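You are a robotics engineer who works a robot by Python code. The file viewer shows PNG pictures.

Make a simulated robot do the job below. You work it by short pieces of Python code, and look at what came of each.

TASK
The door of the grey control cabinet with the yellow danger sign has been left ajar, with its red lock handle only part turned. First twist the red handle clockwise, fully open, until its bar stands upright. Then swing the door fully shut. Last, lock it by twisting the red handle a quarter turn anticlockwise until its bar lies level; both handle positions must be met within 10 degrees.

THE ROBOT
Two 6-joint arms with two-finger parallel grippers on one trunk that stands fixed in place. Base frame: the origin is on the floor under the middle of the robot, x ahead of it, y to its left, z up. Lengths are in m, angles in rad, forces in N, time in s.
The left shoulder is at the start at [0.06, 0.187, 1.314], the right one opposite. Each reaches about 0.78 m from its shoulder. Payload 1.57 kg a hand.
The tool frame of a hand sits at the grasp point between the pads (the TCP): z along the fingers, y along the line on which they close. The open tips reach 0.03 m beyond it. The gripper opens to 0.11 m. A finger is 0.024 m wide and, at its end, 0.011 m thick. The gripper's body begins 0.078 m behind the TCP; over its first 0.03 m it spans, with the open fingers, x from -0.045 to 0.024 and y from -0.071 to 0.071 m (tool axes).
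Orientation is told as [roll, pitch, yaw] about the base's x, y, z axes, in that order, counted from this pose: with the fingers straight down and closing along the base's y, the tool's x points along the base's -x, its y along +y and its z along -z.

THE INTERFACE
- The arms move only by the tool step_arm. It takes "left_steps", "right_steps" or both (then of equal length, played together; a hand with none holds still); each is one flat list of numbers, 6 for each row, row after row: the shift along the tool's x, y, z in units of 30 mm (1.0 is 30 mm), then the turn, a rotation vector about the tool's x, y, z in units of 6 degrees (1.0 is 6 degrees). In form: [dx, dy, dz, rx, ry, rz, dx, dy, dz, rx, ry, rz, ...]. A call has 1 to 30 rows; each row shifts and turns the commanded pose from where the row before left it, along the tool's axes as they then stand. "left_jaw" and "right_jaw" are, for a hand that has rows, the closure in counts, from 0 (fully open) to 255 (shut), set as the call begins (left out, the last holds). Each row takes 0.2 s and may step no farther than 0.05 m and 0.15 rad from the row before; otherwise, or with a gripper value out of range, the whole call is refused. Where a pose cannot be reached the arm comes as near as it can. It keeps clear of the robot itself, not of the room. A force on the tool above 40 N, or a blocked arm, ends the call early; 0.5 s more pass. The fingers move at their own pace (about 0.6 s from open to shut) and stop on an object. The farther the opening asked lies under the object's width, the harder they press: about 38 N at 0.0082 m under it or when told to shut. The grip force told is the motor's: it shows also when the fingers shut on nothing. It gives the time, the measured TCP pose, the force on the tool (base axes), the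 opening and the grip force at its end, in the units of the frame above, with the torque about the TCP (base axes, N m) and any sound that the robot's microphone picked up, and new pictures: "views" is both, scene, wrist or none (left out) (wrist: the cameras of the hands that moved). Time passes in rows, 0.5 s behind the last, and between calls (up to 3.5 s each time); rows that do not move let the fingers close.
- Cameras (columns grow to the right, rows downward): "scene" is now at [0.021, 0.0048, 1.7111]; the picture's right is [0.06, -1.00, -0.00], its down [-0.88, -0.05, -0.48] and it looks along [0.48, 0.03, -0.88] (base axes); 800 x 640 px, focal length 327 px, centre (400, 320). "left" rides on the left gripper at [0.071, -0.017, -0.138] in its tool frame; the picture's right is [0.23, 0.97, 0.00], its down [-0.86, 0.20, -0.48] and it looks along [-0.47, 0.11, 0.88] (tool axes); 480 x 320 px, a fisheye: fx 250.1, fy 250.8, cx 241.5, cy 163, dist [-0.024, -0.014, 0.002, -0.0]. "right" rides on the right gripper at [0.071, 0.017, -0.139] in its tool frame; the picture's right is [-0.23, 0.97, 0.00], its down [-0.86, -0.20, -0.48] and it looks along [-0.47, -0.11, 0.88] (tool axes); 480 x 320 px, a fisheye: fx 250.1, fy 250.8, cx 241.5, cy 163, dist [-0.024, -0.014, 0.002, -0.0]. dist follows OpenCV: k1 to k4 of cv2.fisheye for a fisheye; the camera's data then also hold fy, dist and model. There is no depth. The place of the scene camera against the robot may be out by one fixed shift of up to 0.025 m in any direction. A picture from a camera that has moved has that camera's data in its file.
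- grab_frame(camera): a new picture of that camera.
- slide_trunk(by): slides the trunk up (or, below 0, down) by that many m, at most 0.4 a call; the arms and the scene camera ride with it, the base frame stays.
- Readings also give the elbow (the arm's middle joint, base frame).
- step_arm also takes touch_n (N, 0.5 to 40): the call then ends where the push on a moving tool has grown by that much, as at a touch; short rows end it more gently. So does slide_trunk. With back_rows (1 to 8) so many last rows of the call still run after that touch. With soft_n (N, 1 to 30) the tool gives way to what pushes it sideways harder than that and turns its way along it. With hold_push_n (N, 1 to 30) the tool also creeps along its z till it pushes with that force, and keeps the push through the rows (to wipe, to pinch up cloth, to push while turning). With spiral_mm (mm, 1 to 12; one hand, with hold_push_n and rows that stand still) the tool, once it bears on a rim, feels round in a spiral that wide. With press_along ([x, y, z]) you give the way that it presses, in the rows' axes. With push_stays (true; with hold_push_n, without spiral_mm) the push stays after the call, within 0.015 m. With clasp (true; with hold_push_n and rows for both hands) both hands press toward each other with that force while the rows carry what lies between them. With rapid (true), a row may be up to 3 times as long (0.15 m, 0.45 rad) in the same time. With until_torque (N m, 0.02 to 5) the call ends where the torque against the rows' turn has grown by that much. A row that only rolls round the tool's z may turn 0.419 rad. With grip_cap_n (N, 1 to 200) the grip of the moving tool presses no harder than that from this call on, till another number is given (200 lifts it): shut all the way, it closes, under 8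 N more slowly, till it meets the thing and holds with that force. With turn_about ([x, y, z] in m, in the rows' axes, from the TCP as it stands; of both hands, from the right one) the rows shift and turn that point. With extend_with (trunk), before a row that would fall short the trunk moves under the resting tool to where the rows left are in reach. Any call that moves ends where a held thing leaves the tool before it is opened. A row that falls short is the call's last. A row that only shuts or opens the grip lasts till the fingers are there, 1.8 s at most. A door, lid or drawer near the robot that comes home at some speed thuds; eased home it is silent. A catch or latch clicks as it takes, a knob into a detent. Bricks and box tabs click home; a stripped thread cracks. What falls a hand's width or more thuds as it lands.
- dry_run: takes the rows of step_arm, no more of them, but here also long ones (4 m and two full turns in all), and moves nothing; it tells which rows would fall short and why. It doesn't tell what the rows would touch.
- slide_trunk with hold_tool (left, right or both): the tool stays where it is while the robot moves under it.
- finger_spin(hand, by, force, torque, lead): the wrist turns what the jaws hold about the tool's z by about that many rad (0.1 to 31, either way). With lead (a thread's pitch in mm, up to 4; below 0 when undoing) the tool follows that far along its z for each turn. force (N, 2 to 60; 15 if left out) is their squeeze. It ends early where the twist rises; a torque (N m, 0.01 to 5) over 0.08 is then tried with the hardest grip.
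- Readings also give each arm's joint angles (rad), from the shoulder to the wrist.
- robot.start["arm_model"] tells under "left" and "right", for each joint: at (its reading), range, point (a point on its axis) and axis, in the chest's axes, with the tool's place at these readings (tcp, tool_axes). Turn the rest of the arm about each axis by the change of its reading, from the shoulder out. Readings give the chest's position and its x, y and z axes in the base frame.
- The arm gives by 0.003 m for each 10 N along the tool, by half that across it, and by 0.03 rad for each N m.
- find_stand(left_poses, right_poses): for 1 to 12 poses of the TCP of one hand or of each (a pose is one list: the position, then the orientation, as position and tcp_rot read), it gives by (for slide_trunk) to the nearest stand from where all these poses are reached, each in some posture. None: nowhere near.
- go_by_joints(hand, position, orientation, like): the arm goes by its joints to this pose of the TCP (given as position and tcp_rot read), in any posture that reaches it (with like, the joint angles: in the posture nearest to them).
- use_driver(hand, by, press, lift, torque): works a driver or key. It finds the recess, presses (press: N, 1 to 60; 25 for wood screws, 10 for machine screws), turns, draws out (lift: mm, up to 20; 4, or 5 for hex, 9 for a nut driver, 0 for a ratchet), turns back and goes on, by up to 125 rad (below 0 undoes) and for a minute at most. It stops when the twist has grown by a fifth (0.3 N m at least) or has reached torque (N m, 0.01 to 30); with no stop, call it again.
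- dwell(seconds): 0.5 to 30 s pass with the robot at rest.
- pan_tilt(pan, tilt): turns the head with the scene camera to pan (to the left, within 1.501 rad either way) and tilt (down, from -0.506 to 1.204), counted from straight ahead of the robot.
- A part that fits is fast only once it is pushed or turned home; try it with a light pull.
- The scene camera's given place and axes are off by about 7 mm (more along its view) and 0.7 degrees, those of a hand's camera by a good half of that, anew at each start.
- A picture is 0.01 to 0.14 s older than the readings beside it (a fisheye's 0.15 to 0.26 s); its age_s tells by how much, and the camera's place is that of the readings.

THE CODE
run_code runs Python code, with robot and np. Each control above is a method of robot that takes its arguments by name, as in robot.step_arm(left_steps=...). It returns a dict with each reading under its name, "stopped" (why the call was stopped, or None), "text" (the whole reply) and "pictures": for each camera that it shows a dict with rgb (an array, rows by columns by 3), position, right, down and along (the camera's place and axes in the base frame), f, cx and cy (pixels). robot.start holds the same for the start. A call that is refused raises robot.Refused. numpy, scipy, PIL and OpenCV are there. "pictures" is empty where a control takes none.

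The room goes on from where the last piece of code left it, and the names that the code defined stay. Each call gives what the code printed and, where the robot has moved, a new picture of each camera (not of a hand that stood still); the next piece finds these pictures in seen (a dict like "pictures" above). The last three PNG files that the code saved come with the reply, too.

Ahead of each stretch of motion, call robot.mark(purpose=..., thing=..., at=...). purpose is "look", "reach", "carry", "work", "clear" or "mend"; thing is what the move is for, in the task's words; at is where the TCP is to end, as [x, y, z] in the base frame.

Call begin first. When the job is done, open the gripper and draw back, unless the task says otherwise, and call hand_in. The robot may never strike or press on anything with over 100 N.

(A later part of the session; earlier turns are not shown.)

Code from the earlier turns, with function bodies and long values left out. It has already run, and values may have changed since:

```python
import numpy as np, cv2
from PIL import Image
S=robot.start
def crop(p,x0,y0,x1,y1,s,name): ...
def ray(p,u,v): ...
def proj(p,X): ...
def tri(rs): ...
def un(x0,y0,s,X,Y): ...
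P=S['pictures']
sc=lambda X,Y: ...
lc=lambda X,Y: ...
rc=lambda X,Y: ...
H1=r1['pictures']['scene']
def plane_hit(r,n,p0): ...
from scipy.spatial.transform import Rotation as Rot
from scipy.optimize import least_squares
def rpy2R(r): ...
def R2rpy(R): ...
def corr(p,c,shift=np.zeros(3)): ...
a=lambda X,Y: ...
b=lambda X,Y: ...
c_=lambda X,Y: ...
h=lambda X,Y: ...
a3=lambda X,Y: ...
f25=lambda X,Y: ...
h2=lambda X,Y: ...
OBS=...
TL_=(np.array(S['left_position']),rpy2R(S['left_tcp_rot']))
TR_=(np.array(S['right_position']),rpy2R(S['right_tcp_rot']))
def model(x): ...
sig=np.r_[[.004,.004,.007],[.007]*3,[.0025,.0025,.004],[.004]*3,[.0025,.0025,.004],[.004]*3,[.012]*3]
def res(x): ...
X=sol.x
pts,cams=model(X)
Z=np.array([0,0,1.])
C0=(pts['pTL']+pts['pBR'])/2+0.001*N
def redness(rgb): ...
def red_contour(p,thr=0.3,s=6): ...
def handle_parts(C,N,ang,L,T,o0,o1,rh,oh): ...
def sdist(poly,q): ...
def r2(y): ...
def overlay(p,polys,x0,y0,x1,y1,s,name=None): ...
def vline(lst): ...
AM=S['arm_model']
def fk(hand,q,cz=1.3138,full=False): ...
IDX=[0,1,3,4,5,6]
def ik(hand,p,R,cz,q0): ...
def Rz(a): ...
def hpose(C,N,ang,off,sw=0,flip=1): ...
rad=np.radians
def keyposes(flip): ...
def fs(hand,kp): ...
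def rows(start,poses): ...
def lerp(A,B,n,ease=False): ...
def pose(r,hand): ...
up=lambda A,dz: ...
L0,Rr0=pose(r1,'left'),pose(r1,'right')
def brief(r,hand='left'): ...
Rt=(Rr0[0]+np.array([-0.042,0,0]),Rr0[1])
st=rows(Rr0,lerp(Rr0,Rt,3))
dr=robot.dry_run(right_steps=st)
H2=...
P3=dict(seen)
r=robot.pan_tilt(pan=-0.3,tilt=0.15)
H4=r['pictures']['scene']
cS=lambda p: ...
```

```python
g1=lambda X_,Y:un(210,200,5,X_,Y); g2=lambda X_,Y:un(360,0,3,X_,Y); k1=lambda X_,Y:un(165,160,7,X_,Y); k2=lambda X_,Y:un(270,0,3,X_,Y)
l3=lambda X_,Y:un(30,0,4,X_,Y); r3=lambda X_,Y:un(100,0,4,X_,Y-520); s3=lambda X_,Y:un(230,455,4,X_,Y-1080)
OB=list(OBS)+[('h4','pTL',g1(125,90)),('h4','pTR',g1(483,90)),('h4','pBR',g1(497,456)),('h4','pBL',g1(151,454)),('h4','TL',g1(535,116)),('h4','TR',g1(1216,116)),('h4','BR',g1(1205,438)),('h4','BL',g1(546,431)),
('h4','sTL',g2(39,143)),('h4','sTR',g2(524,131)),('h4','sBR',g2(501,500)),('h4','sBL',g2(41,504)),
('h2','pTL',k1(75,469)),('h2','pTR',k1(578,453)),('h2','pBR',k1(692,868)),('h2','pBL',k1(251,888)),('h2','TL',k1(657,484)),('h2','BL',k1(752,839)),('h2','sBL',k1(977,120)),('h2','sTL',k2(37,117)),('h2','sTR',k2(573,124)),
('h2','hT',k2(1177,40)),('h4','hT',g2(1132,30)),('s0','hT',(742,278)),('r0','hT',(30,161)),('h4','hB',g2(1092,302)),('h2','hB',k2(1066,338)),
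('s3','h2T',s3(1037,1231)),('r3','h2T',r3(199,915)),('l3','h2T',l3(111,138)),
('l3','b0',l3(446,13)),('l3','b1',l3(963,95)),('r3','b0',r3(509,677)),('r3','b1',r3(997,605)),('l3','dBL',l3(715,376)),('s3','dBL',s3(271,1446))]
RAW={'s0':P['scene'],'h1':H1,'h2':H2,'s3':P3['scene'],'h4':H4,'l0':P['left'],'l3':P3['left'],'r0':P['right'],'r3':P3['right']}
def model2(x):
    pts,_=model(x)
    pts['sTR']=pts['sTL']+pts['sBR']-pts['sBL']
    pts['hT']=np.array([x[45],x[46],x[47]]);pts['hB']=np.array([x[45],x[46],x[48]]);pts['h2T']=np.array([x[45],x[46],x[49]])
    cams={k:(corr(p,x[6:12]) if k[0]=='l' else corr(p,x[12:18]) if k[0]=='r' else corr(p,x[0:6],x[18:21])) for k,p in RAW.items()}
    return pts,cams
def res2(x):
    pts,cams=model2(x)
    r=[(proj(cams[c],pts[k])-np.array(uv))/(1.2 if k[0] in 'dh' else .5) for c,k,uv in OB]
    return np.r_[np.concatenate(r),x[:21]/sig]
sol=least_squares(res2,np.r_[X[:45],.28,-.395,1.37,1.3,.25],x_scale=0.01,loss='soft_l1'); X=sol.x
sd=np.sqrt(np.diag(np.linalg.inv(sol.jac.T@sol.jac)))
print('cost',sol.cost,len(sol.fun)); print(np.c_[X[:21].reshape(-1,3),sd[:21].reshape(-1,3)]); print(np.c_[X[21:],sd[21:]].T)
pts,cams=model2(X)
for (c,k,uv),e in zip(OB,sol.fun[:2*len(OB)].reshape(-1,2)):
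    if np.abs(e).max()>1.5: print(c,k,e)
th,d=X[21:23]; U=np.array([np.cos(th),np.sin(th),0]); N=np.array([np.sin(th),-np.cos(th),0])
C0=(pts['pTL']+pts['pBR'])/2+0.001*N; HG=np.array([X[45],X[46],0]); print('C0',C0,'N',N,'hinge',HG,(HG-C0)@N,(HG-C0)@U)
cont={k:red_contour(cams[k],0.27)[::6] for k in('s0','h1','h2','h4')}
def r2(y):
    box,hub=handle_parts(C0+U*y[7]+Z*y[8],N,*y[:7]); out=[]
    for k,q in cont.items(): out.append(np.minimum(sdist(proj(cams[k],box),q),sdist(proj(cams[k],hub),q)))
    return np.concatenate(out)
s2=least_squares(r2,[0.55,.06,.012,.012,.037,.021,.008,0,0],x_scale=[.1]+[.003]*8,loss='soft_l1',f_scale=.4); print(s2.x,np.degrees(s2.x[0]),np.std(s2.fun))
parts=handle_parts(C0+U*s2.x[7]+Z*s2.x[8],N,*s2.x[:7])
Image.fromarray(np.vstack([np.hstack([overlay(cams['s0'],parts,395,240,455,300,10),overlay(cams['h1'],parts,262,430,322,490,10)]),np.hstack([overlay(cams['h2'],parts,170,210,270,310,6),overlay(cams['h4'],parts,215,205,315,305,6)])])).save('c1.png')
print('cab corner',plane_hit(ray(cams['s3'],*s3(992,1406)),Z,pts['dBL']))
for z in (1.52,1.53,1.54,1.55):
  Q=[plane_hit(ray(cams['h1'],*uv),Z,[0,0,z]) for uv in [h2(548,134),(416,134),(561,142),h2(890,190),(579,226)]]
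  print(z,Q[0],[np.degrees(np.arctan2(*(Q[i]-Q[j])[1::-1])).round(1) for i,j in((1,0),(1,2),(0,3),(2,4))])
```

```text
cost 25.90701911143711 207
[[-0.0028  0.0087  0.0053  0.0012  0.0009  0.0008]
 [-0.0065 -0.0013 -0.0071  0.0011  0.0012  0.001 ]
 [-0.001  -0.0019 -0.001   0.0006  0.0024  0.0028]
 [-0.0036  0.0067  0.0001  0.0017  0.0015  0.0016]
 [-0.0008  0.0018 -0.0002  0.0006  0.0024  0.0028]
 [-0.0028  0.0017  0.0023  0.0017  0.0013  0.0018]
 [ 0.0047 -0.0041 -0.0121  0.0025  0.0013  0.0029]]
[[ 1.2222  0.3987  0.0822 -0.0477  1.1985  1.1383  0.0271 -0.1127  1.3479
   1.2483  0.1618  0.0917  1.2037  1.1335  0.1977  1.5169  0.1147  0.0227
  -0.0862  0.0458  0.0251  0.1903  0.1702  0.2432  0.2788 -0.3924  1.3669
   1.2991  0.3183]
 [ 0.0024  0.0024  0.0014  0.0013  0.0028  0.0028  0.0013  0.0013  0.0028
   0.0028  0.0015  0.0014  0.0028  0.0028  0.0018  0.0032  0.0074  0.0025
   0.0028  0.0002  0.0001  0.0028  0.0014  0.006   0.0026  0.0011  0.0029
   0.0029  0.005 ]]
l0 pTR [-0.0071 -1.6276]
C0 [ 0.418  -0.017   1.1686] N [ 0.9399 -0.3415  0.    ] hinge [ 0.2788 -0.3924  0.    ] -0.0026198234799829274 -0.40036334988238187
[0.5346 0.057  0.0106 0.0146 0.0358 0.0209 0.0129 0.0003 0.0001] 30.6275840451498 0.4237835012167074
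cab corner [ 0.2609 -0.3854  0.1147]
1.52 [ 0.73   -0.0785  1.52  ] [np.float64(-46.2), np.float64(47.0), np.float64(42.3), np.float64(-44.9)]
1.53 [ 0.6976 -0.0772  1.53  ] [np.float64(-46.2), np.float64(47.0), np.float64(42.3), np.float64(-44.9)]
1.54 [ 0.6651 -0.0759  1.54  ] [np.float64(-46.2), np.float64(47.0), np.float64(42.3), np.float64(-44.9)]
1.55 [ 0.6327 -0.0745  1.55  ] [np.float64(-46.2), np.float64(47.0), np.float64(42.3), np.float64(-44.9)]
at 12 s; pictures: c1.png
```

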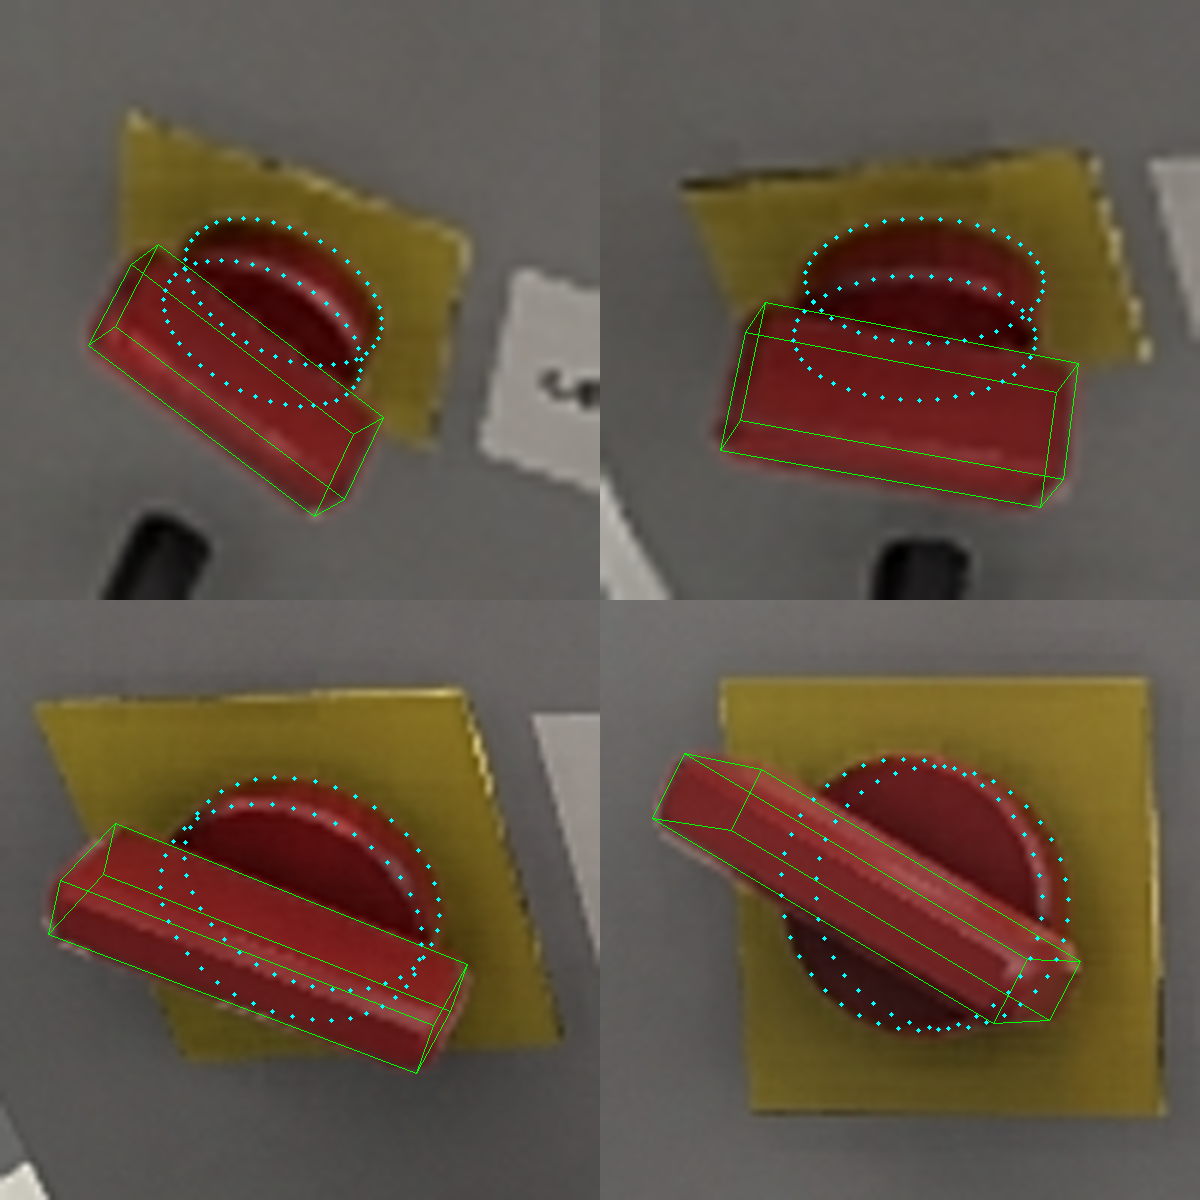

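```python
A0=rad(30.6); cz=r['chest position'][2]; L1=pose(r,'left'); q1=np.array(r['left_joint angles'])
print('fk err',fk('left',q1,cz)[0]-L1[0])
pre=hpose(C0,N,A0,.088); qp,e=ik('left',*pre,cz,[-1,-.2,0,1,-.9,1,1.6]); print(qp,e)
def gpts(gap):
    g=gap/2+0.012
    return np.array([[x,y,z] for x in(-.012,.012) for y in(-g,g) for z in(.03,0,-.04)]+[[x,y,z] for x in(-.045,.024) for y in(-.071,0,.071) for z in(-.078,-.13)]+[[.1,y,-.13] for y in(-.04,.01)])
def report(path,gap=0.06):
    for p,R in path:
        G=p+gpts(gap)@R.T; off=-(G-C0)@N; s=(G-C0)@U
        dd=np.hypot(np.maximum(off,0),np.maximum(s-0.071,0)).min()
        bh=np.sqrt(np.maximum(off-.05,0)**2+np.maximum(np.abs(s-0.015)-.012,0)**2+np.maximum(np.abs(G[:,2]-1.0)-.085,0)**2).min()
        rh=np.sqrt(np.maximum(off-.037,0)**2+np.maximum(np.hypot(s,G[:,2]-C0[2])-.032,0)**2).min()
        print(p,'z',np.round(R[:,2],2),'door %.3f black %.3f red %.3f'%(dd,bh,rh))
n=20; ts=np.arange(1,n+1)/n; ts=0.4*ts+0.6*(3*ts**2-2*ts**3)
def w(t): return np.array([t**1.4,1-(1-t)**2,0,t,t**1.2,t**1.5,t])
path=[fk('left',q1+(qp-q1)*w(t),cz) for t in ts]
report(path)
st=rows(L1,path); A=np.array(st).reshape(-1,6); print(np.linalg.norm(A[:,:3],axis=1)*.03,np.linalg.norm(A[:,3:],axis=1)*rad(6))
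print(robot.dry_run(left_steps=rows(L1,path+[hpose(C0,N,A0,.047),hpose(C0,N,rad(90),.047)]+[hpose(C0,N,rad(90),.047,rad(s)) for s in(4,8,10,12,14)]))['text'])
```

```text
fk err [ 0.0002 -0.0011  0.0004]
[-1.0961 -0.274   0.      1.0273 -0.9038  1.0454  1.6042] 3.347812393677113e-08
[0.3238 0.1243 0.7532] z [ 0.03  0.   -1.  ] door 0.071 black 0.044 red 0.259
[0.3286 0.1246 0.7624] z [ 0.07  0.01 -1.  ] door 0.068 black 0.038 red 0.249
[0.3345 0.1246 0.7741] z [ 0.13  0.02 -0.99] door 0.065 black 0.033 red 0.236
[0.3414 0.1238 0.7883] z [ 0.19  0.03 -0.98] door 0.061 black 0.032 red 0.220
[0.349 0.122 0.805] z [ 0.27  0.04 -0.96] door 0.057 black 0.031 red 0.202
[0.3569 0.1189 0.8244] z [ 0.35  0.05 -0.94] door 0.054 black 0.030 red 0.181
[0.3645 0.1143 0.8463] z [ 0.43  0.05 -0.9 ] door 0.052 black 0.029 red 0.159
[0.3716 0.1082 0.8707] z [ 0.52  0.05 -0.85] door 0.041 black 0.026 red 0.135
[0.3774 0.1006 0.8973] z [ 0.61  0.03 -0.79] door 0.030 black 0.022 red 0.112
[0.3816 0.0918 0.9257] z [ 0.69  0.01 -0.73] door 0.022 black 0.018 red 0.092
[0.3837 0.0819 0.9553] z [ 0.76 -0.02 -0.65] door 0.016 black 0.015 red 0.079
[0.3836 0.0715 0.9855] z [ 0.82 -0.06 -0.57] door 0.013 black 0.006 red 0.062
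[0.3813 0.0609 1.0157] z [ 0.87 -0.1  -0.48] door 0.013 black 0.000 red 0.051
[0.3769 0.0508 1.0451] z [ 0.91 -0.14 -0.39] door 0.016 black 0.000 red 0.060
[0.3708 0.0414 1.0729] z [ 0.93 -0.19 -0.31] door 0.021 black 0.000 red 0.033
[0.3635 0.0331 1.0985] z [ 0.95 -0.23 -0.23] door 0.028 black 0.022 red 0.009
[0.3557 0.0261 1.1214] z [ 0.95 -0.27 -0.15] door 0.036 black 0.010 red 0.000
[0.3479 0.0204 1.1409] z [ 0.95 -0.3  -0.09] door 0.044 black 0.012 red 0.007
[0.3409 0.0161 1.1568] z [ 0.95 -0.32 -0.04] door 0.052 black 0.029 red 0.015
[0.3353 0.013  1.1686] z [ 0.94 -0.34 -0.  ] door 0.058 black 0.042 red 0.024
[0.008  0.0104 0.0131 0.0158 0.0185 0.0211 0.0237 0.0261 0.0282 0.03
 0.0313 0.032  0.032  0.0314 0.03   0.0279 0.0252 0.0218 0.0179 0.0134] [0.0404 0.0544 0.0669 0.0781 0.0882 0.0971 0.1048 0.1112 0.1165 0.1204
 0.1229 0.1237 0.1227 0.1198 0.1146 0.1071 0.0972 0.0849 0.0701 0.053 ]
every row is in reach
at 12 s; pictures: scene
```

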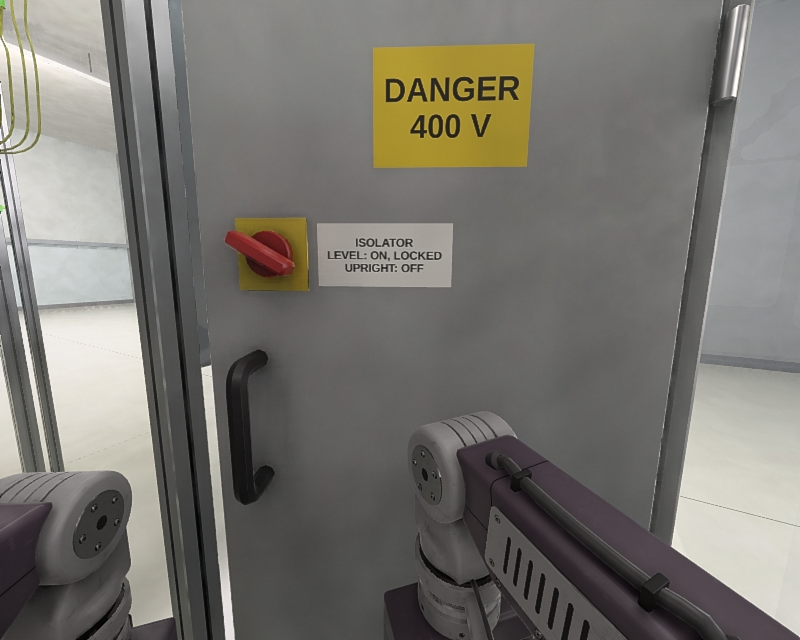

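```python
def clr(p,R,gap=0.06):
    G=p+gpts(gap)@R.T; off=-(G-C0)@N; s=(G-C0)@U
    dd=np.where(s<0.071,off,np.hypot(np.maximum(off,0),s-0.071)).min()
    bh=np.sqrt(np.maximum(off-.03,0)**2+(s-0.012)**2+np.maximum(np.abs(G[:,2]-1.0)-.07,0)**2).min()-.02
    rh=np.sqrt(np.maximum(off-.022,0)**2+np.maximum(np.hypot(s,G[:,2]-C0[2])-.018,0)**2).min()-.015
    return dd,bh,rh
print('black handle',tri([ray(cams['h4'],259,358),ray(cams['s3'],150,113),ray(cams['h2'],234,333)])[0],tri([ray(cams['h4'],243,497),ray(cams['s3'],188,275),ray(cams['h2'],251,422)])[0])
n=22; ts=np.arange(1,n+1)/n; ts=0.4*ts+0.6*(3*ts**2-2*ts**3)
rg=np.array(AM['left']['range'])
def qpath(v):
    a_=q1+(qp-q1)/3;b_=q1+2*(qp-q1)/3; a_[IDX]+=v[:6]; b_[IDX]+=v[6:]
    return np.array([(1-t)**3*q1+3*(1-t)**2*t*a_+3*(1-t)*t*t*b_+t**3*qp for t in ts])
def cost(v):
    Q=qpath(v); Ps=[fk('left',q,cz) for q in Q]; c=np.array([clr(*p) for p in Ps])
    need=np.tile([.04,.035,.024],(n,1))
    T=np.array([L1[0]]+[p[0] for p in Ps]); Rs=[L1[1]]+[p[1] for p in Ps]
    W=np.array([Rot.from_matrix(Rs[i].T@Rs[i+1]).as_rotvec() for i in range(n)])
    return np.r_[30*np.maximum(need-c,0).ravel(),3*np.diff(T,axis=0).ravel(),.6*W.ravel(),0.3*np.diff(np.vstack([q1,Q]),axis=0).ravel(),10*np.maximum(-0.28-Q[:,1],0),10*np.maximum(Q[:,5]-1.9,0)]
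so=least_squares(cost,np.zeros(12),max_nfev=40); Q=qpath(so.x); path=[fk('left',q,cz) for q in Q]
for q,p in zip(Q,path): print(np.round(q[IDX],2),np.round(p[0],3),np.round(p[1][:,2],2),np.round(clr(*p),3))
st=rows(L1,path); A=np.array(st).reshape(-1,6); print(np.linalg.norm(A[:,:3],axis=1)*.03,np.linalg.norm(A[:,3:],axis=1)*rad(6))
print(robot.dry_run(left_steps=st)['text'])
```

```text
black handle [0.4229 0.0005 1.0644] [0.3871 0.0174 0.9351]
[-0.25 -0.08  1.64  0.    1.54  0.28] [0.322 0.121 0.759] [ 0.04 -0.01 -1.  ] [0.072 0.048 0.253]
[-0.26 -0.1   1.6   0.    1.56  0.33] [0.324 0.117 0.775] [ 0.08 -0.03 -1.  ] [0.071 0.04  0.235]
[-0.28 -0.13  1.55  0.    1.57  0.39] [0.325 0.112 0.795] [ 0.14 -0.04 -0.99] [0.071 0.039 0.213]
[-0.3  -0.15  1.5  -0.    1.59  0.46] [0.325 0.106 0.817] [ 0.2  -0.06 -0.98] [0.074 0.038 0.19 ]
[-0.33 -0.18  1.44 -0.02  1.61  0.52] [0.323 0.1   0.841] [ 0.27 -0.08 -0.96] [0.078 0.035 0.167]
[-0.37 -0.2   1.37 -0.03  1.62  0.59] [0.321 0.094 0.866] [ 0.33 -0.09 -0.94] [0.085 0.039 0.147]
[-0.42 -0.22  1.3  -0.06  1.64  0.65] [0.317 0.088 0.892] [ 0.4  -0.12 -0.91] [0.088 0.045 0.13 ]
[-0.48 -0.24  1.23 -0.09  1.65  0.72] [0.312 0.082 0.917] [ 0.47 -0.14 -0.87] [0.088 0.045 0.121]
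[-0.54 -0.26  1.17 -0.13  1.65  0.78] [0.308 0.076 0.942] [ 0.53 -0.17 -0.83] [0.09  0.041 0.119]
[-0.6  -0.27  1.11 -0.18  1.65  0.83] [0.304 0.071 0.966] [ 0.59 -0.19 -0.78] [0.091 0.041 0.112]
[-0.67 -0.27  1.05 -0.23  1.64  0.89] [0.302 0.067 0.989] [ 0.65 -0.22 -0.73] [0.091 0.041 0.108]
[-0.74 -0.28  1.   -0.29  1.62  0.95] [0.302 0.063 1.011] [ 0.7  -0.25 -0.67] [0.09  0.04  0.108]
[-0.8  -0.28  0.97 -0.36  1.58  1.01] [0.303 0.06  1.032] [ 0.75 -0.27 -0.6 ] [0.088 0.038 0.111]
[-0.86 -0.28  0.94 -0.43  1.54  1.08] [0.306 0.056 1.052] [ 0.8  -0.29 -0.53] [0.085 0.035 0.089]
[-0.92 -0.28  0.92 -0.5   1.49  1.14] [0.31  0.052 1.071] [ 0.83 -0.3  -0.46] [0.081 0.035 0.068]
[-0.97 -0.28  0.92 -0.57  1.43  1.21] [0.315 0.048 1.09 ] [ 0.87 -0.31 -0.39] [0.076 0.044 0.05 ]
[-1.01 -0.28  0.92 -0.64  1.36  1.29] [0.321 0.043 1.108] [ 0.9  -0.32 -0.31] [0.071 0.052 0.036]
[-1.04 -0.27  0.94 -0.71  1.29  1.36] [0.325 0.037 1.124] [ 0.92 -0.32 -0.23] [0.067 0.041 0.03 ]
[-1.06 -0.27  0.96 -0.77  1.22  1.43] [0.329 0.031 1.139] [ 0.93 -0.33 -0.16] [0.063 0.035 0.026]
[-1.08 -0.27  0.98 -0.82  1.15  1.5 ] [0.332 0.025 1.151] [ 0.94 -0.33 -0.1 ] [0.061 0.035 0.024]
[-1.09 -0.27  1.01 -0.87  1.09  1.56] [0.334 0.018 1.161] [ 0.94 -0.34 -0.04] [0.059 0.038 0.025]
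[-1.1  -0.27  1.03 -0.9   1.05  1.6 ] [0.335 0.013 1.169] [ 0.94 -0.34 -0.  ] [0.058 0.043 0.029]
[0.0138 0.017  0.0203 0.0229 0.0248 0.026  0.0265 0.0264 0.0257 0.0246
 0.0234 0.0223 0.0214 0.0208 0.0203 0.0198 0.0191 0.018  0.0164 0.0144
 0.012  0.0092] [0.0509 0.0638 0.0715 0.076  0.0784 0.0799 0.0812 0.0825 0.0839 0.0854
 0.087  0.0888 0.0907 0.0924 0.0936 0.0935 0.0917 0.0875 0.0807 0.0714
 0.0598 0.0461]
every row is in reach
at 12 s; pictures: scene
```

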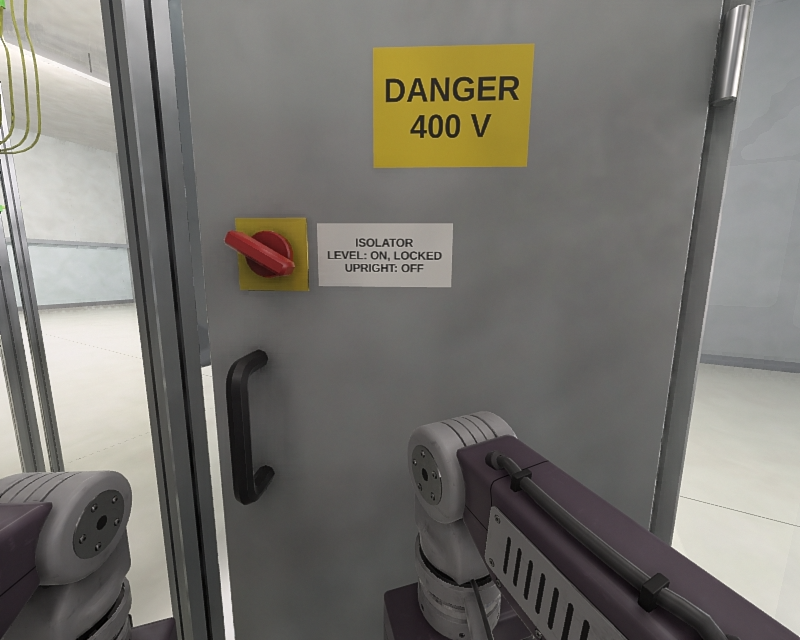

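```python
fl=lambda v:[float(x) for x in v]
robot.mark(purpose="reach",thing="red lock handle",at=fl(pre[0]))
r=robot.step_arm(left_steps=st,left_jaw=150,views='both'); brief(r); r5=r
cmd=path[-1]; cur=pose(r,'left'); print(cur[0]-cmd[0],Rot.from_matrix(cmd[1].T@cur[1]).as_rotvec())
cL=lambda p:corr(p,X[6:12])
plate=np.array([pts[k] for k in('pTL','pTR','pBR','pBL','TL','BL','TR','BR','sBL')])
overlay(cL(r['pictures']['left']),list(parts)+[plate],60,0,420,280,4,'c1.png')
```

```text
t 17.4 stop None p [0.3356, 0.0115, 1.1688] F [-0.4, -0.2, 0.2] M [0.03, -0.02, 0.02] gap 0.045 grip 0.0 q [-1.1, -0.267, 0.0, 1.018, -0.908, 1.047, 1.602] chest [0.0001, 0.0003, 0.678]
   | left joints allow a turn about the tool's z of: [4.538, -1.396]
[ 0.0003 -0.0015  0.0002] [ 0.0003 -0.0015  0.0019]
at 17 s; pictures: scene, left, c1.png
```

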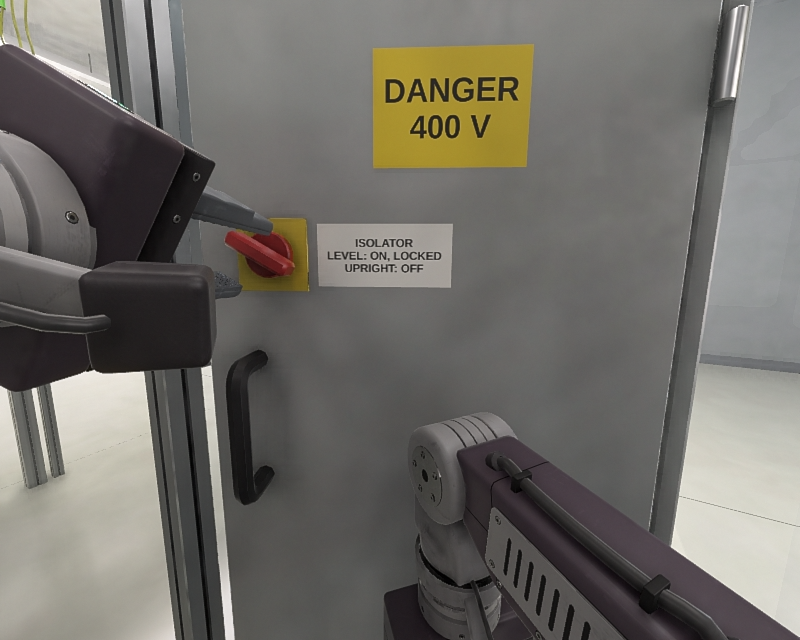

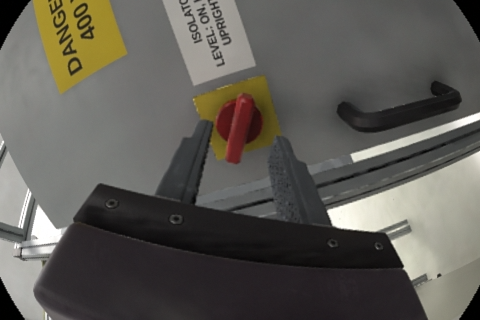

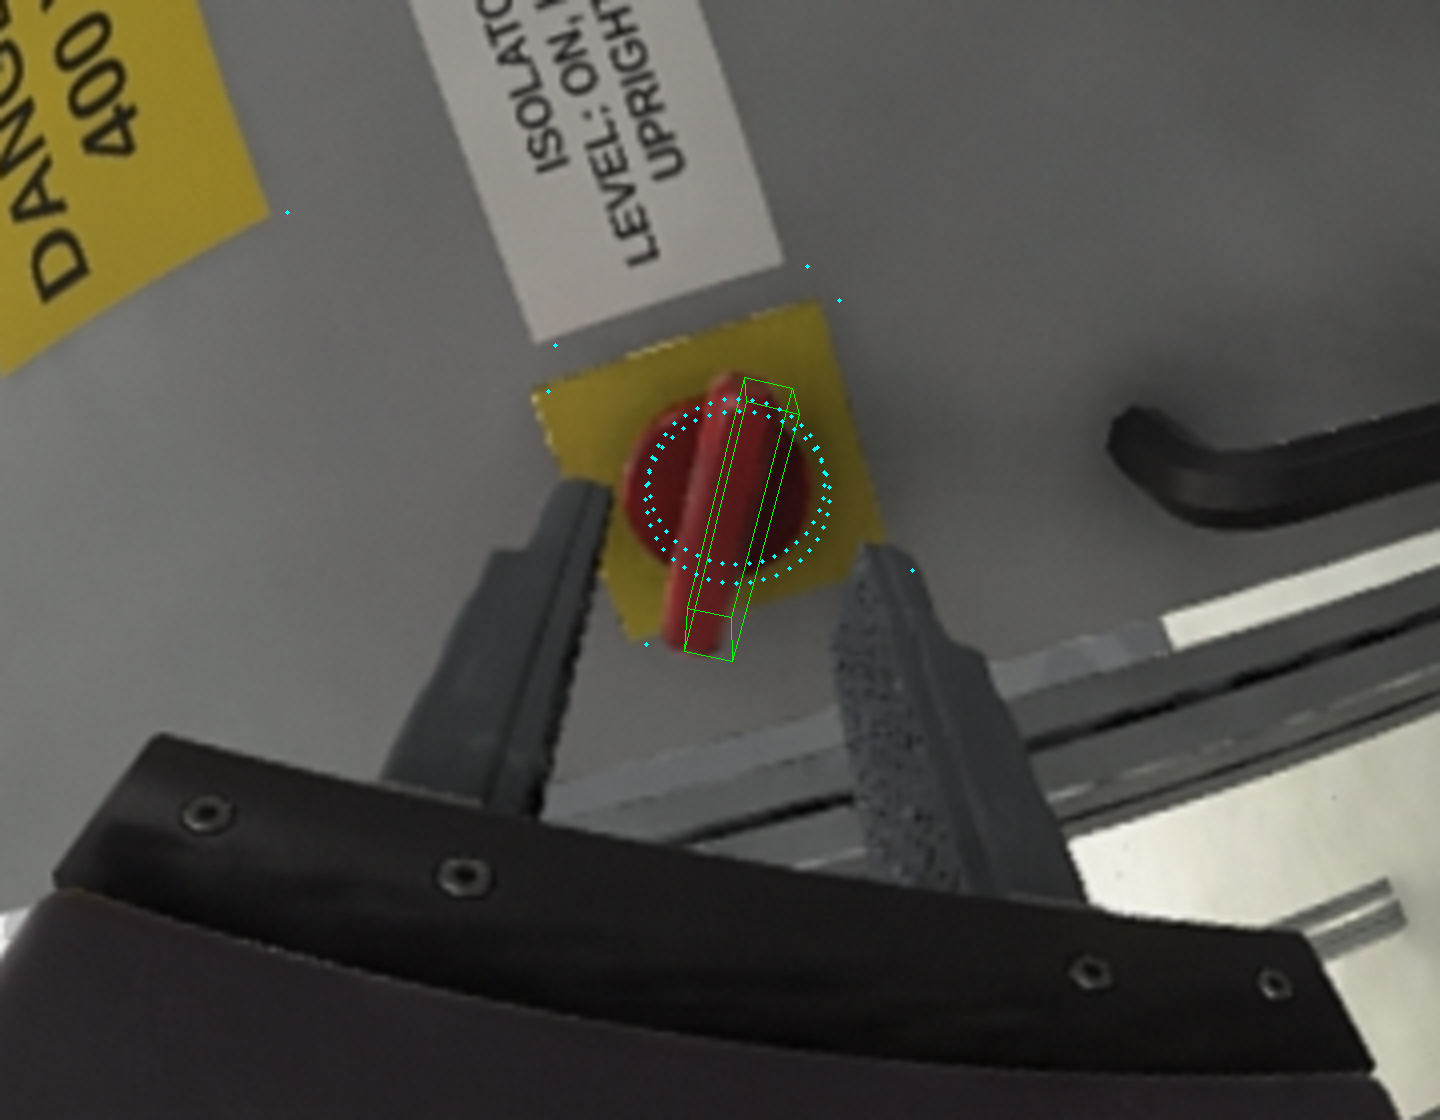

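```python
m5=lambda X_,Y:un(60,0,4,X_,Y)
RAW['l5']=r5['pictures']['left']; RAW['s5']=r5['pictures']['scene']; T5=pose(r5,'left')
OB+=[('l5','sBL',m5(270,215)),('l5','sTL',m5(2,379)),('l5','TL',m5(536,344)),('l5','BL',m5(786,263)),('l5','pTR',m5(529,388)),('l5','pBR',m5(819,296)),('l5','pTL',m5(629,641)),('s5','M0',(196,177)),('s5','M1',(176.3,218.5))]
_m2=model2
def model3(x):
    pts,cams=_m2(x); sw=x[38:42]
    for i,y in enumerate([-sw[2],-sw[3],sw[3],sw[2]]): pts[f'M{i}']=T5[0]+T5[1]@np.array([sw[0],y,sw[1]])
    return pts,cams
def res3(x):
    pts,cams=model3(x)
    r=[(proj(cams[c],pts[k])-np.array(uv))/(1.2 if k[0] in 'dhM' else .5) for c,k,uv in OB]
    return np.r_[np.concatenate(r),x[:21]/sig]
sol=least_squares(res3,X,x_scale=0.01,loss='soft_l1'); X=sol.x
sd=np.sqrt(np.diag(np.linalg.inv(sol.jac.T@sol.jac)))
print('cost',sol.cost,len(sol.fun)); print(np.c_[X[:21].reshape(-1,3),sd[:21].reshape(-1,3)]); print(np.c_[X[21:],sd[21:]].T)
pts,cams=model3(X)
for (c,k,uv),e in zip(OB,sol.fun[:2*len(OB)].reshape(-1,2)):
    if np.abs(e).max()>1.5: print(c,k,e)
th,d=X[21:23]; U=np.array([np.cos(th),np.sin(th),0]); N=np.array([np.sin(th),-np.cos(th),0])
C0=(pts['pTL']+pts['pBR'])/2+0.001*N; HG=np.array([X[45],X[46],0]); print('C0',C0,'N',N,'hinge',HG,(HG-C0)@N,(HG-C0)@U,'in tool',T5[1].T@(C0-T5[0]))
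parts=handle_parts(C0,N,*s2.x[:7])
tips=T5[0]+np.array([[x,y,.03] for x in(-.008,0,.008) for y in(-.0225,.0225)])@T5[1].T
Image.fromarray(np.hstack([overlay(cams['l5'],list(parts)+[tips],180,60,300,180,6),overlay(cams['s5'],list(parts)+[tips],190,180,310,300,6)])).save('c1.png')
```

```text
cost 52.83019220851242 225
[[-0.0026  0.0077  0.0059  0.0012  0.001   0.0008]
 [-0.0072  0.0002 -0.0062  0.0011  0.0012  0.001 ]
 [-0.0007 -0.0005 -0.0034  0.0002  0.0006  0.0006]
 [-0.005   0.0049  0.0042  0.0018  0.0015  0.0017]
 [-0.0007  0.0033 -0.0028  0.0002  0.0005  0.0006]
 [-0.0014  0.0006  0.0025  0.0016  0.0013  0.0018]
 [ 0.0035 -0.0034 -0.0089  0.0006  0.0013  0.0009]]
[[ 1.2227  0.3976  0.0811 -0.0482  1.2025  1.1423  0.0262 -0.1133  1.3514
   1.2521  0.1605  0.0906  1.2077  1.1376  0.1966  1.5204  0.1202  0.0228
  -0.0891  0.0458  0.0251  0.1899  0.1712  0.2411  0.2777 -0.3924  1.3704
   1.3027  0.3211]
 [ 0.0025  0.0005  0.0011  0.0011  0.0005  0.0004  0.001   0.0011  0.0006
   0.0005  0.0013  0.0011  0.0005  0.0004  0.0017  0.0015  0.0067  0.0005
   0.0006  0.0002  0.0001  0.0012  0.0013  0.005   0.0008  0.0012  0.0009
   0.0009  0.0043]]
l0 TL [-2.073 -0.376]
l0 TR [-1.5939  0.3043]
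l0 sTL [-1.6209 -0.3108]
l0 pTR [-1.0265 -2.3926]
l0 L0 [-1.6304  1.2201]
l0 L3 [-0.2044 -1.9963]
h2 pTL [-1.5579 -0.2195]
l5 sBL [2.3569 0.8582]
l5 sTL [ 3.13  -0.309]
s5 M0 [-1.7306  4.4572]
s5 M1 [-1.4735  5.2257]
C0 [ 0.4166 -0.0176  1.1726] N [ 0.94   -0.3411  0.    ] hinge [ 0.2777 -0.3924  0.    ] -0.0027402379854878554 -0.3996943850335836 in tool [-0.0021 -0.0031  0.0861]
at 17 s; pictures: c1.png
```

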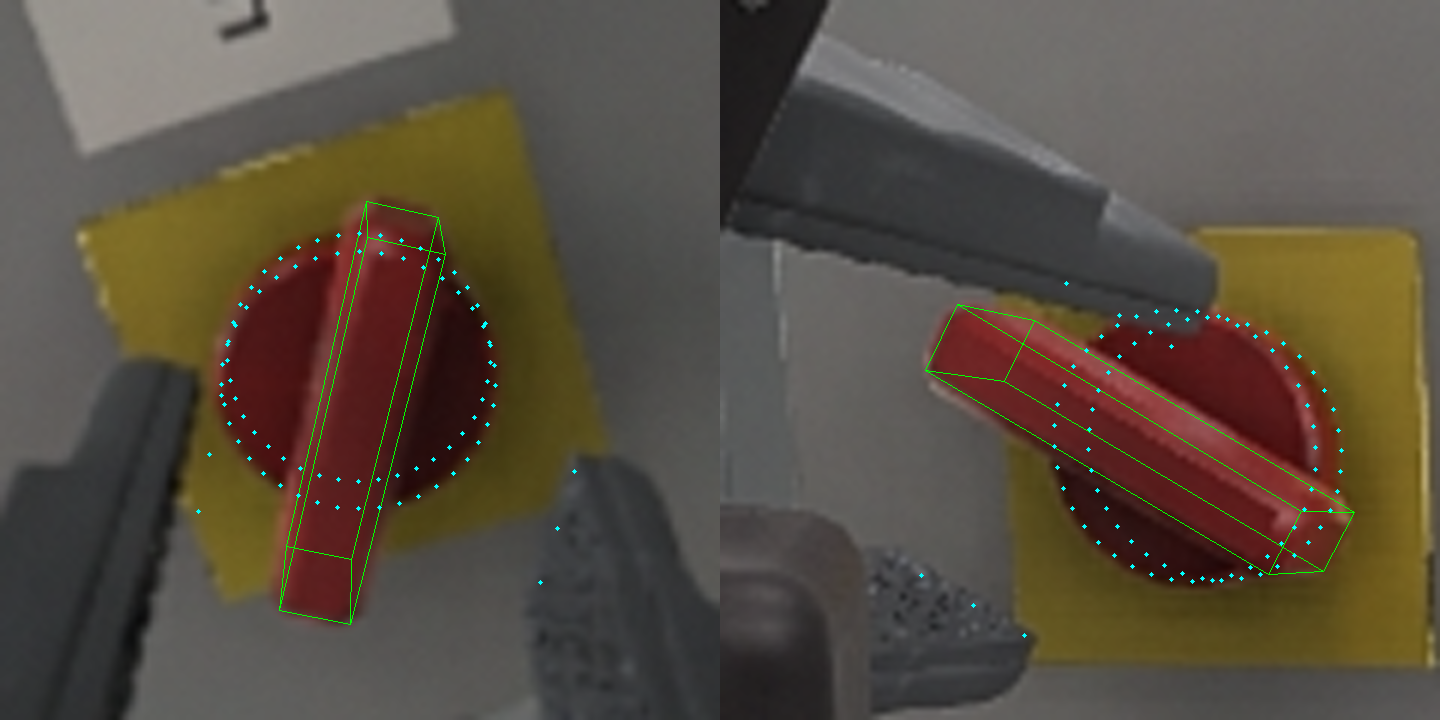

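```python
def avg(cam,n=6):
    ps=[robot.grab_frame(camera=cam)['pictures'][cam] for _ in range(n)]
    q=dict(ps[-1]); q['rgb']=np.mean([p['rgb'].astype(float) for p in ps],0).round().astype(np.uint8); return q
def gam(im,g=0.6): return (255*(im/255.)**g).astype(np.uint8)
L5=avg('left',3)
print(L5['position'],RAW['l5']['position'])
crop(gam(L5['rgb']),150,70,340,230,7,'c1.png')
crop(gam(RAW['s5']['rgb']),160,150,320,310,7,'c2.png')
crop(gam(P3['left']['rgb']),110,95,370,200,5,'c3.png')
```

```text
[ 0.1803 -0.0083  1.1481] [ 0.1803 -0.0083  1.1481]
at 17 s; pictures: c1.png, c2.png, c3.png
```

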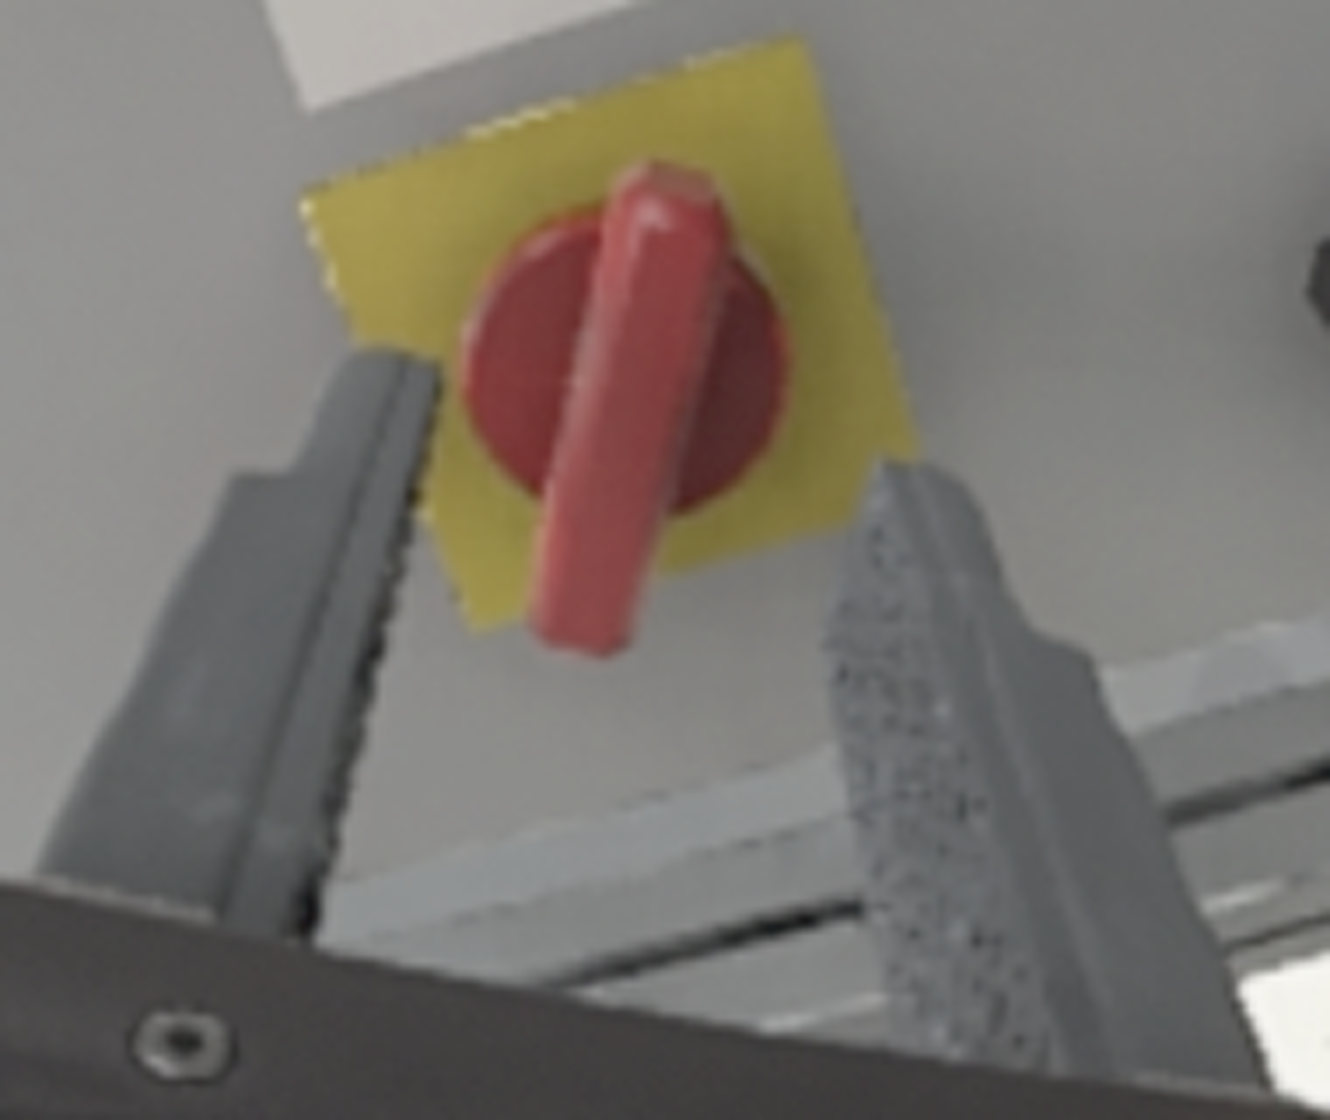

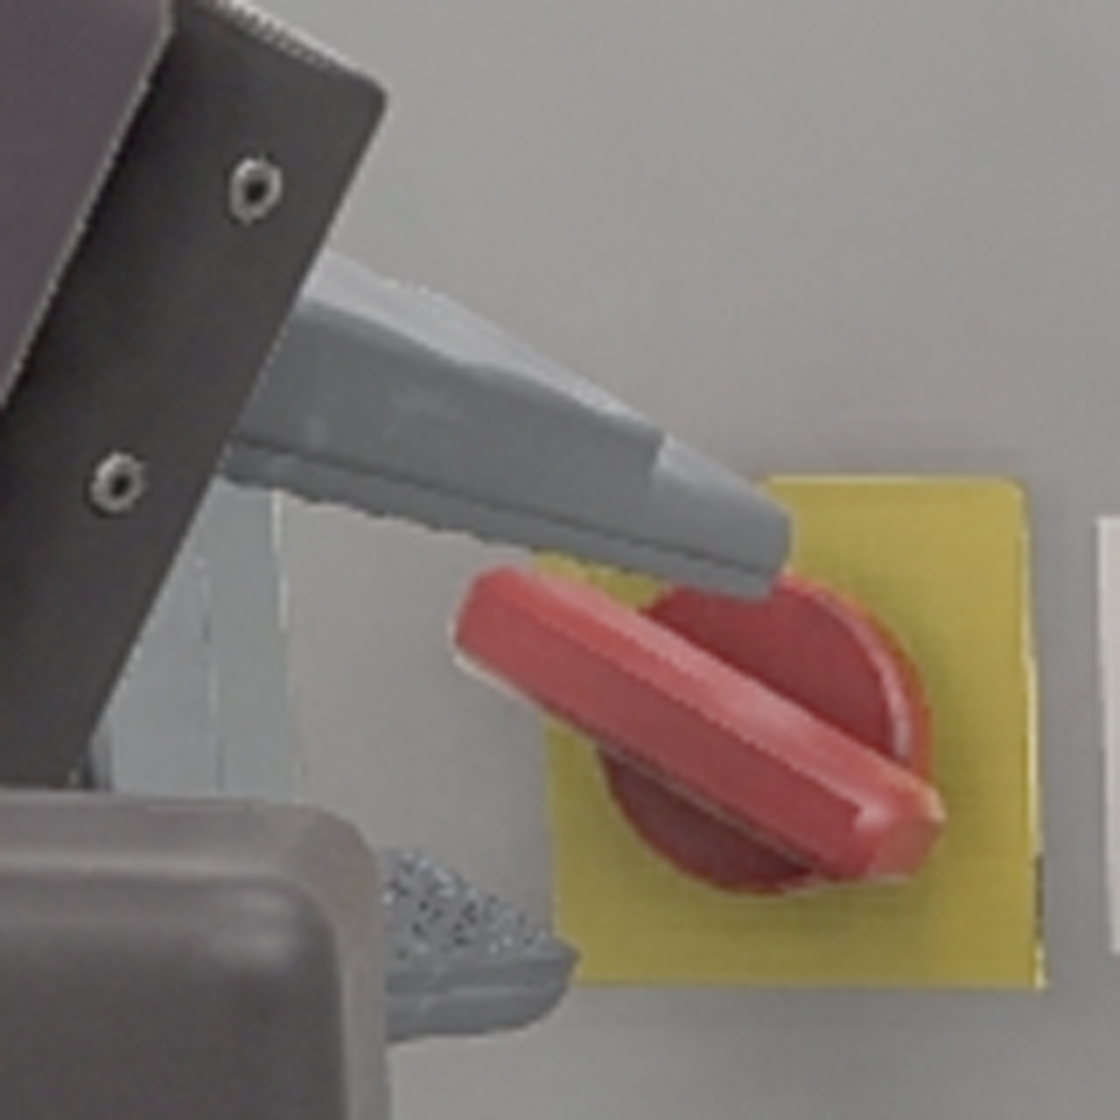

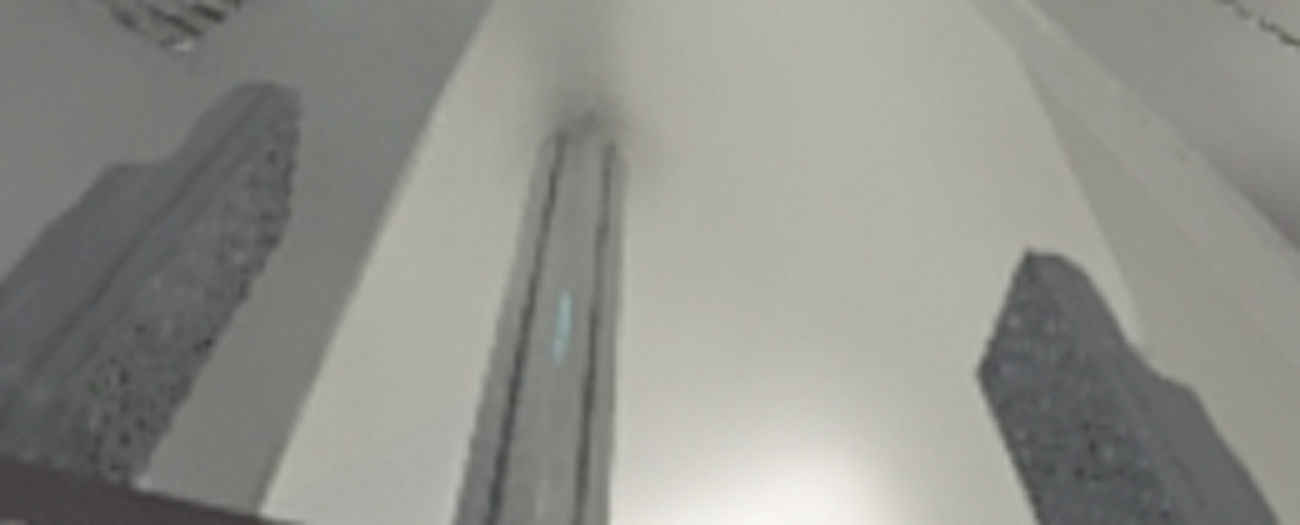

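```python
n1=lambda X_,Y:un(150,70,7,X_,Y); n2=lambda X_,Y:un(160,150,7,X_,Y); n3=lambda X_,Y:un(110,95,5,X_,Y)
OB2=[o for o in OB if o[1] not in('M0','M1')]+[('s5','M0',n2(255,188)),('s5','M1',n2(118,482)),
('l5','fA',n1(441,361)),('l5','fB',n1(880,458)),('l5','fC',n1(823,640)),('s5','fA',n2(770,600)),('s5','fB',n2(580,955)),
('l0','gA',n3(299,92)),('l0','gB',n3(1029,248)),('l0','gC',n3(976,375))]
def mv(p,T,e):
    q=dict(p); Q=Rot.from_rotvec(e[3:]).as_matrix()
    q['position']=T[0]+e[:3]+Q@(p['position']-T[0])
    for k in('right','down','along'): q[k]=Q@p[k]
    return q
def model4(x):
    pts,cams=_m2(x); sw=x[38:42]; e0,e5,er=x[50:56],x[56:62],x[62:68]; fx,fz,fg=x[68:71]
    TT=lambda T,e:(T[0]+e[:3],Rot.from_rotvec(e[3:]).as_matrix()@T[1])
    A,B,C=TT(TL_,e0),TT(T5,e5),TT(TR_,er)
    cams['l0']=mv(cams['l0'],TL_,e0);cams['l5']=mv(cams['l5'],T5,e5);cams['r0']=mv(cams['r0'],TR_,er)
    for i,y in enumerate([-sw[2],-sw[3],sw[3],sw[2]]):
        v=np.array([sw[0],y,sw[1]]); pts[f'M{i}']=B[0]+B[1]@v; pts[f'L{i}']=A[0]+A[1]@v; pts[f'R{i}']=C[0]+C[1]@v
    for nm,T,g in(('f',B,.0225+fg),('g',A,.055+fg)):
        for k,v in zip('ABC',[(fx,-g,fz),(fx,g,fz),(-fx,g,fz)]): pts[nm+k]=T[0]+T[1]@np.array(v)
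    return pts,cams,B
def res4(x):
    pts,cams,_=model4(x)
    r=[(proj(cams[c],pts[k])-np.array(uv))/(1.2 if k[0] in 'dh' else .5) for c,k,uv in OB2]
    return np.r_[np.concatenate(r),x[:21]/sig,x[50:68]/np.tile([.0012]*3+[.003]*3,3),(x[68:71]-[.012,.03,0])/[.002,.0005,.001]]
sol=least_squares(res4,np.r_[X[:50],np.zeros(18),.012,.03,0],x_scale=0.01,loss='soft_l1'); X=sol.x
print('cost',sol.cost,len(sol.fun)); print(X[:21].reshape(-1,3)); print(X[21:50]); print(X[50:].reshape(-1,3))
pts,cams,B5=model4(X)
for (c,k,uv),e in zip(OB2,sol.fun[:2*len(OB2)].reshape(-1,2)):
    if np.abs(e).max()>1.5: print(c,k,e)
th,d=X[21:23]; U=np.array([np.cos(th),np.sin(th),0]); N=np.array([np.sin(th),-np.cos(th),0])
C0=(pts['pTL']+pts['pBR'])/2+0.001*N; HG=np.array([X[45],X[46],0]); print('C0',C0,'N',N,'hinge',HG,(HG-C0)@N,(HG-C0)@U,'in tool',B5[1].T@(C0-B5[0]),B5[1].T@N)
cont={k:red_contour(cams[k],0.22)[::6] for k in('s0','h1','h2','h4','l5')}
s2=least_squares(r2,s2.x,x_scale=[.1]+[.003]*8,loss='soft_l1',f_scale=.4); print(s2.x,np.degrees(s2.x[0]),np.std(s2.fun))
```

```text
cost 61.39956283436237 262
[[-0.003   0.0086  0.0052]
 [-0.0062 -0.0009 -0.0068]
 [-0.001  -0.0013 -0.0035]
 [-0.0048  0.0099  0.0003]
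 [-0.001   0.0025 -0.0029]
 [-0.0023  0.0014  0.0018]
 [ 0.0036 -0.0042 -0.0103]]
[ 1.2229  0.3977  0.0813 -0.0484  1.2007  1.1406  0.0264 -0.1135  1.35
  1.2505  0.1609  0.0908  1.2059  1.1358  0.197   1.519   0.1179  0.0236
 -0.089   0.0457  0.0251  0.1894  0.1715  0.2397  0.2777 -0.3928  1.369
  1.3012  0.3195]
[[-0.001  -0.0007  0.0001]
 [-0.0018  0.     -0.0001]
 [ 0.0007  0.0006  0.0003]
 [ 0.0067  0.0104  0.0048]
 [-0.0003 -0.     -0.0006]
 [-0.0003 -0.0011 -0.0002]
 [ 0.0115  0.0302  0.0013]]
l0 pTR [-0.2289 -1.6857]
l0 L0 [-1.6797  0.8055]
h2 pBR [1.663 0.162]
l5 fA [5.0609 1.1453]
l5 fB [4.4663 1.2328]
l5 fC [3.7617 1.6488]
s5 fA [-1.6945  1.4676]
l0 gA [-1.3008 -2.0515]
l0 gB [-3.7884 -1.6605]
l0 gC [-1.9181 -2.6177]
C0 [ 0.4168 -0.0173  1.1709] N [ 0.9401 -0.3409  0.    ] hinge [ 0.2777 -0.3928  0.    ] -0.0027457986573349463 -0.4003830547974053 in tool [-0.0008 -0.0026  0.0857] [-0.0011 -0.0122  0.9999]
[0.5348 0.0572 0.0112 0.0146 0.0362 0.0211 0.0134 0.0001 0.0002] 30.643412945844663 0.5278165234540113
at 17 s; pictures: none, as the robot has not moved
```

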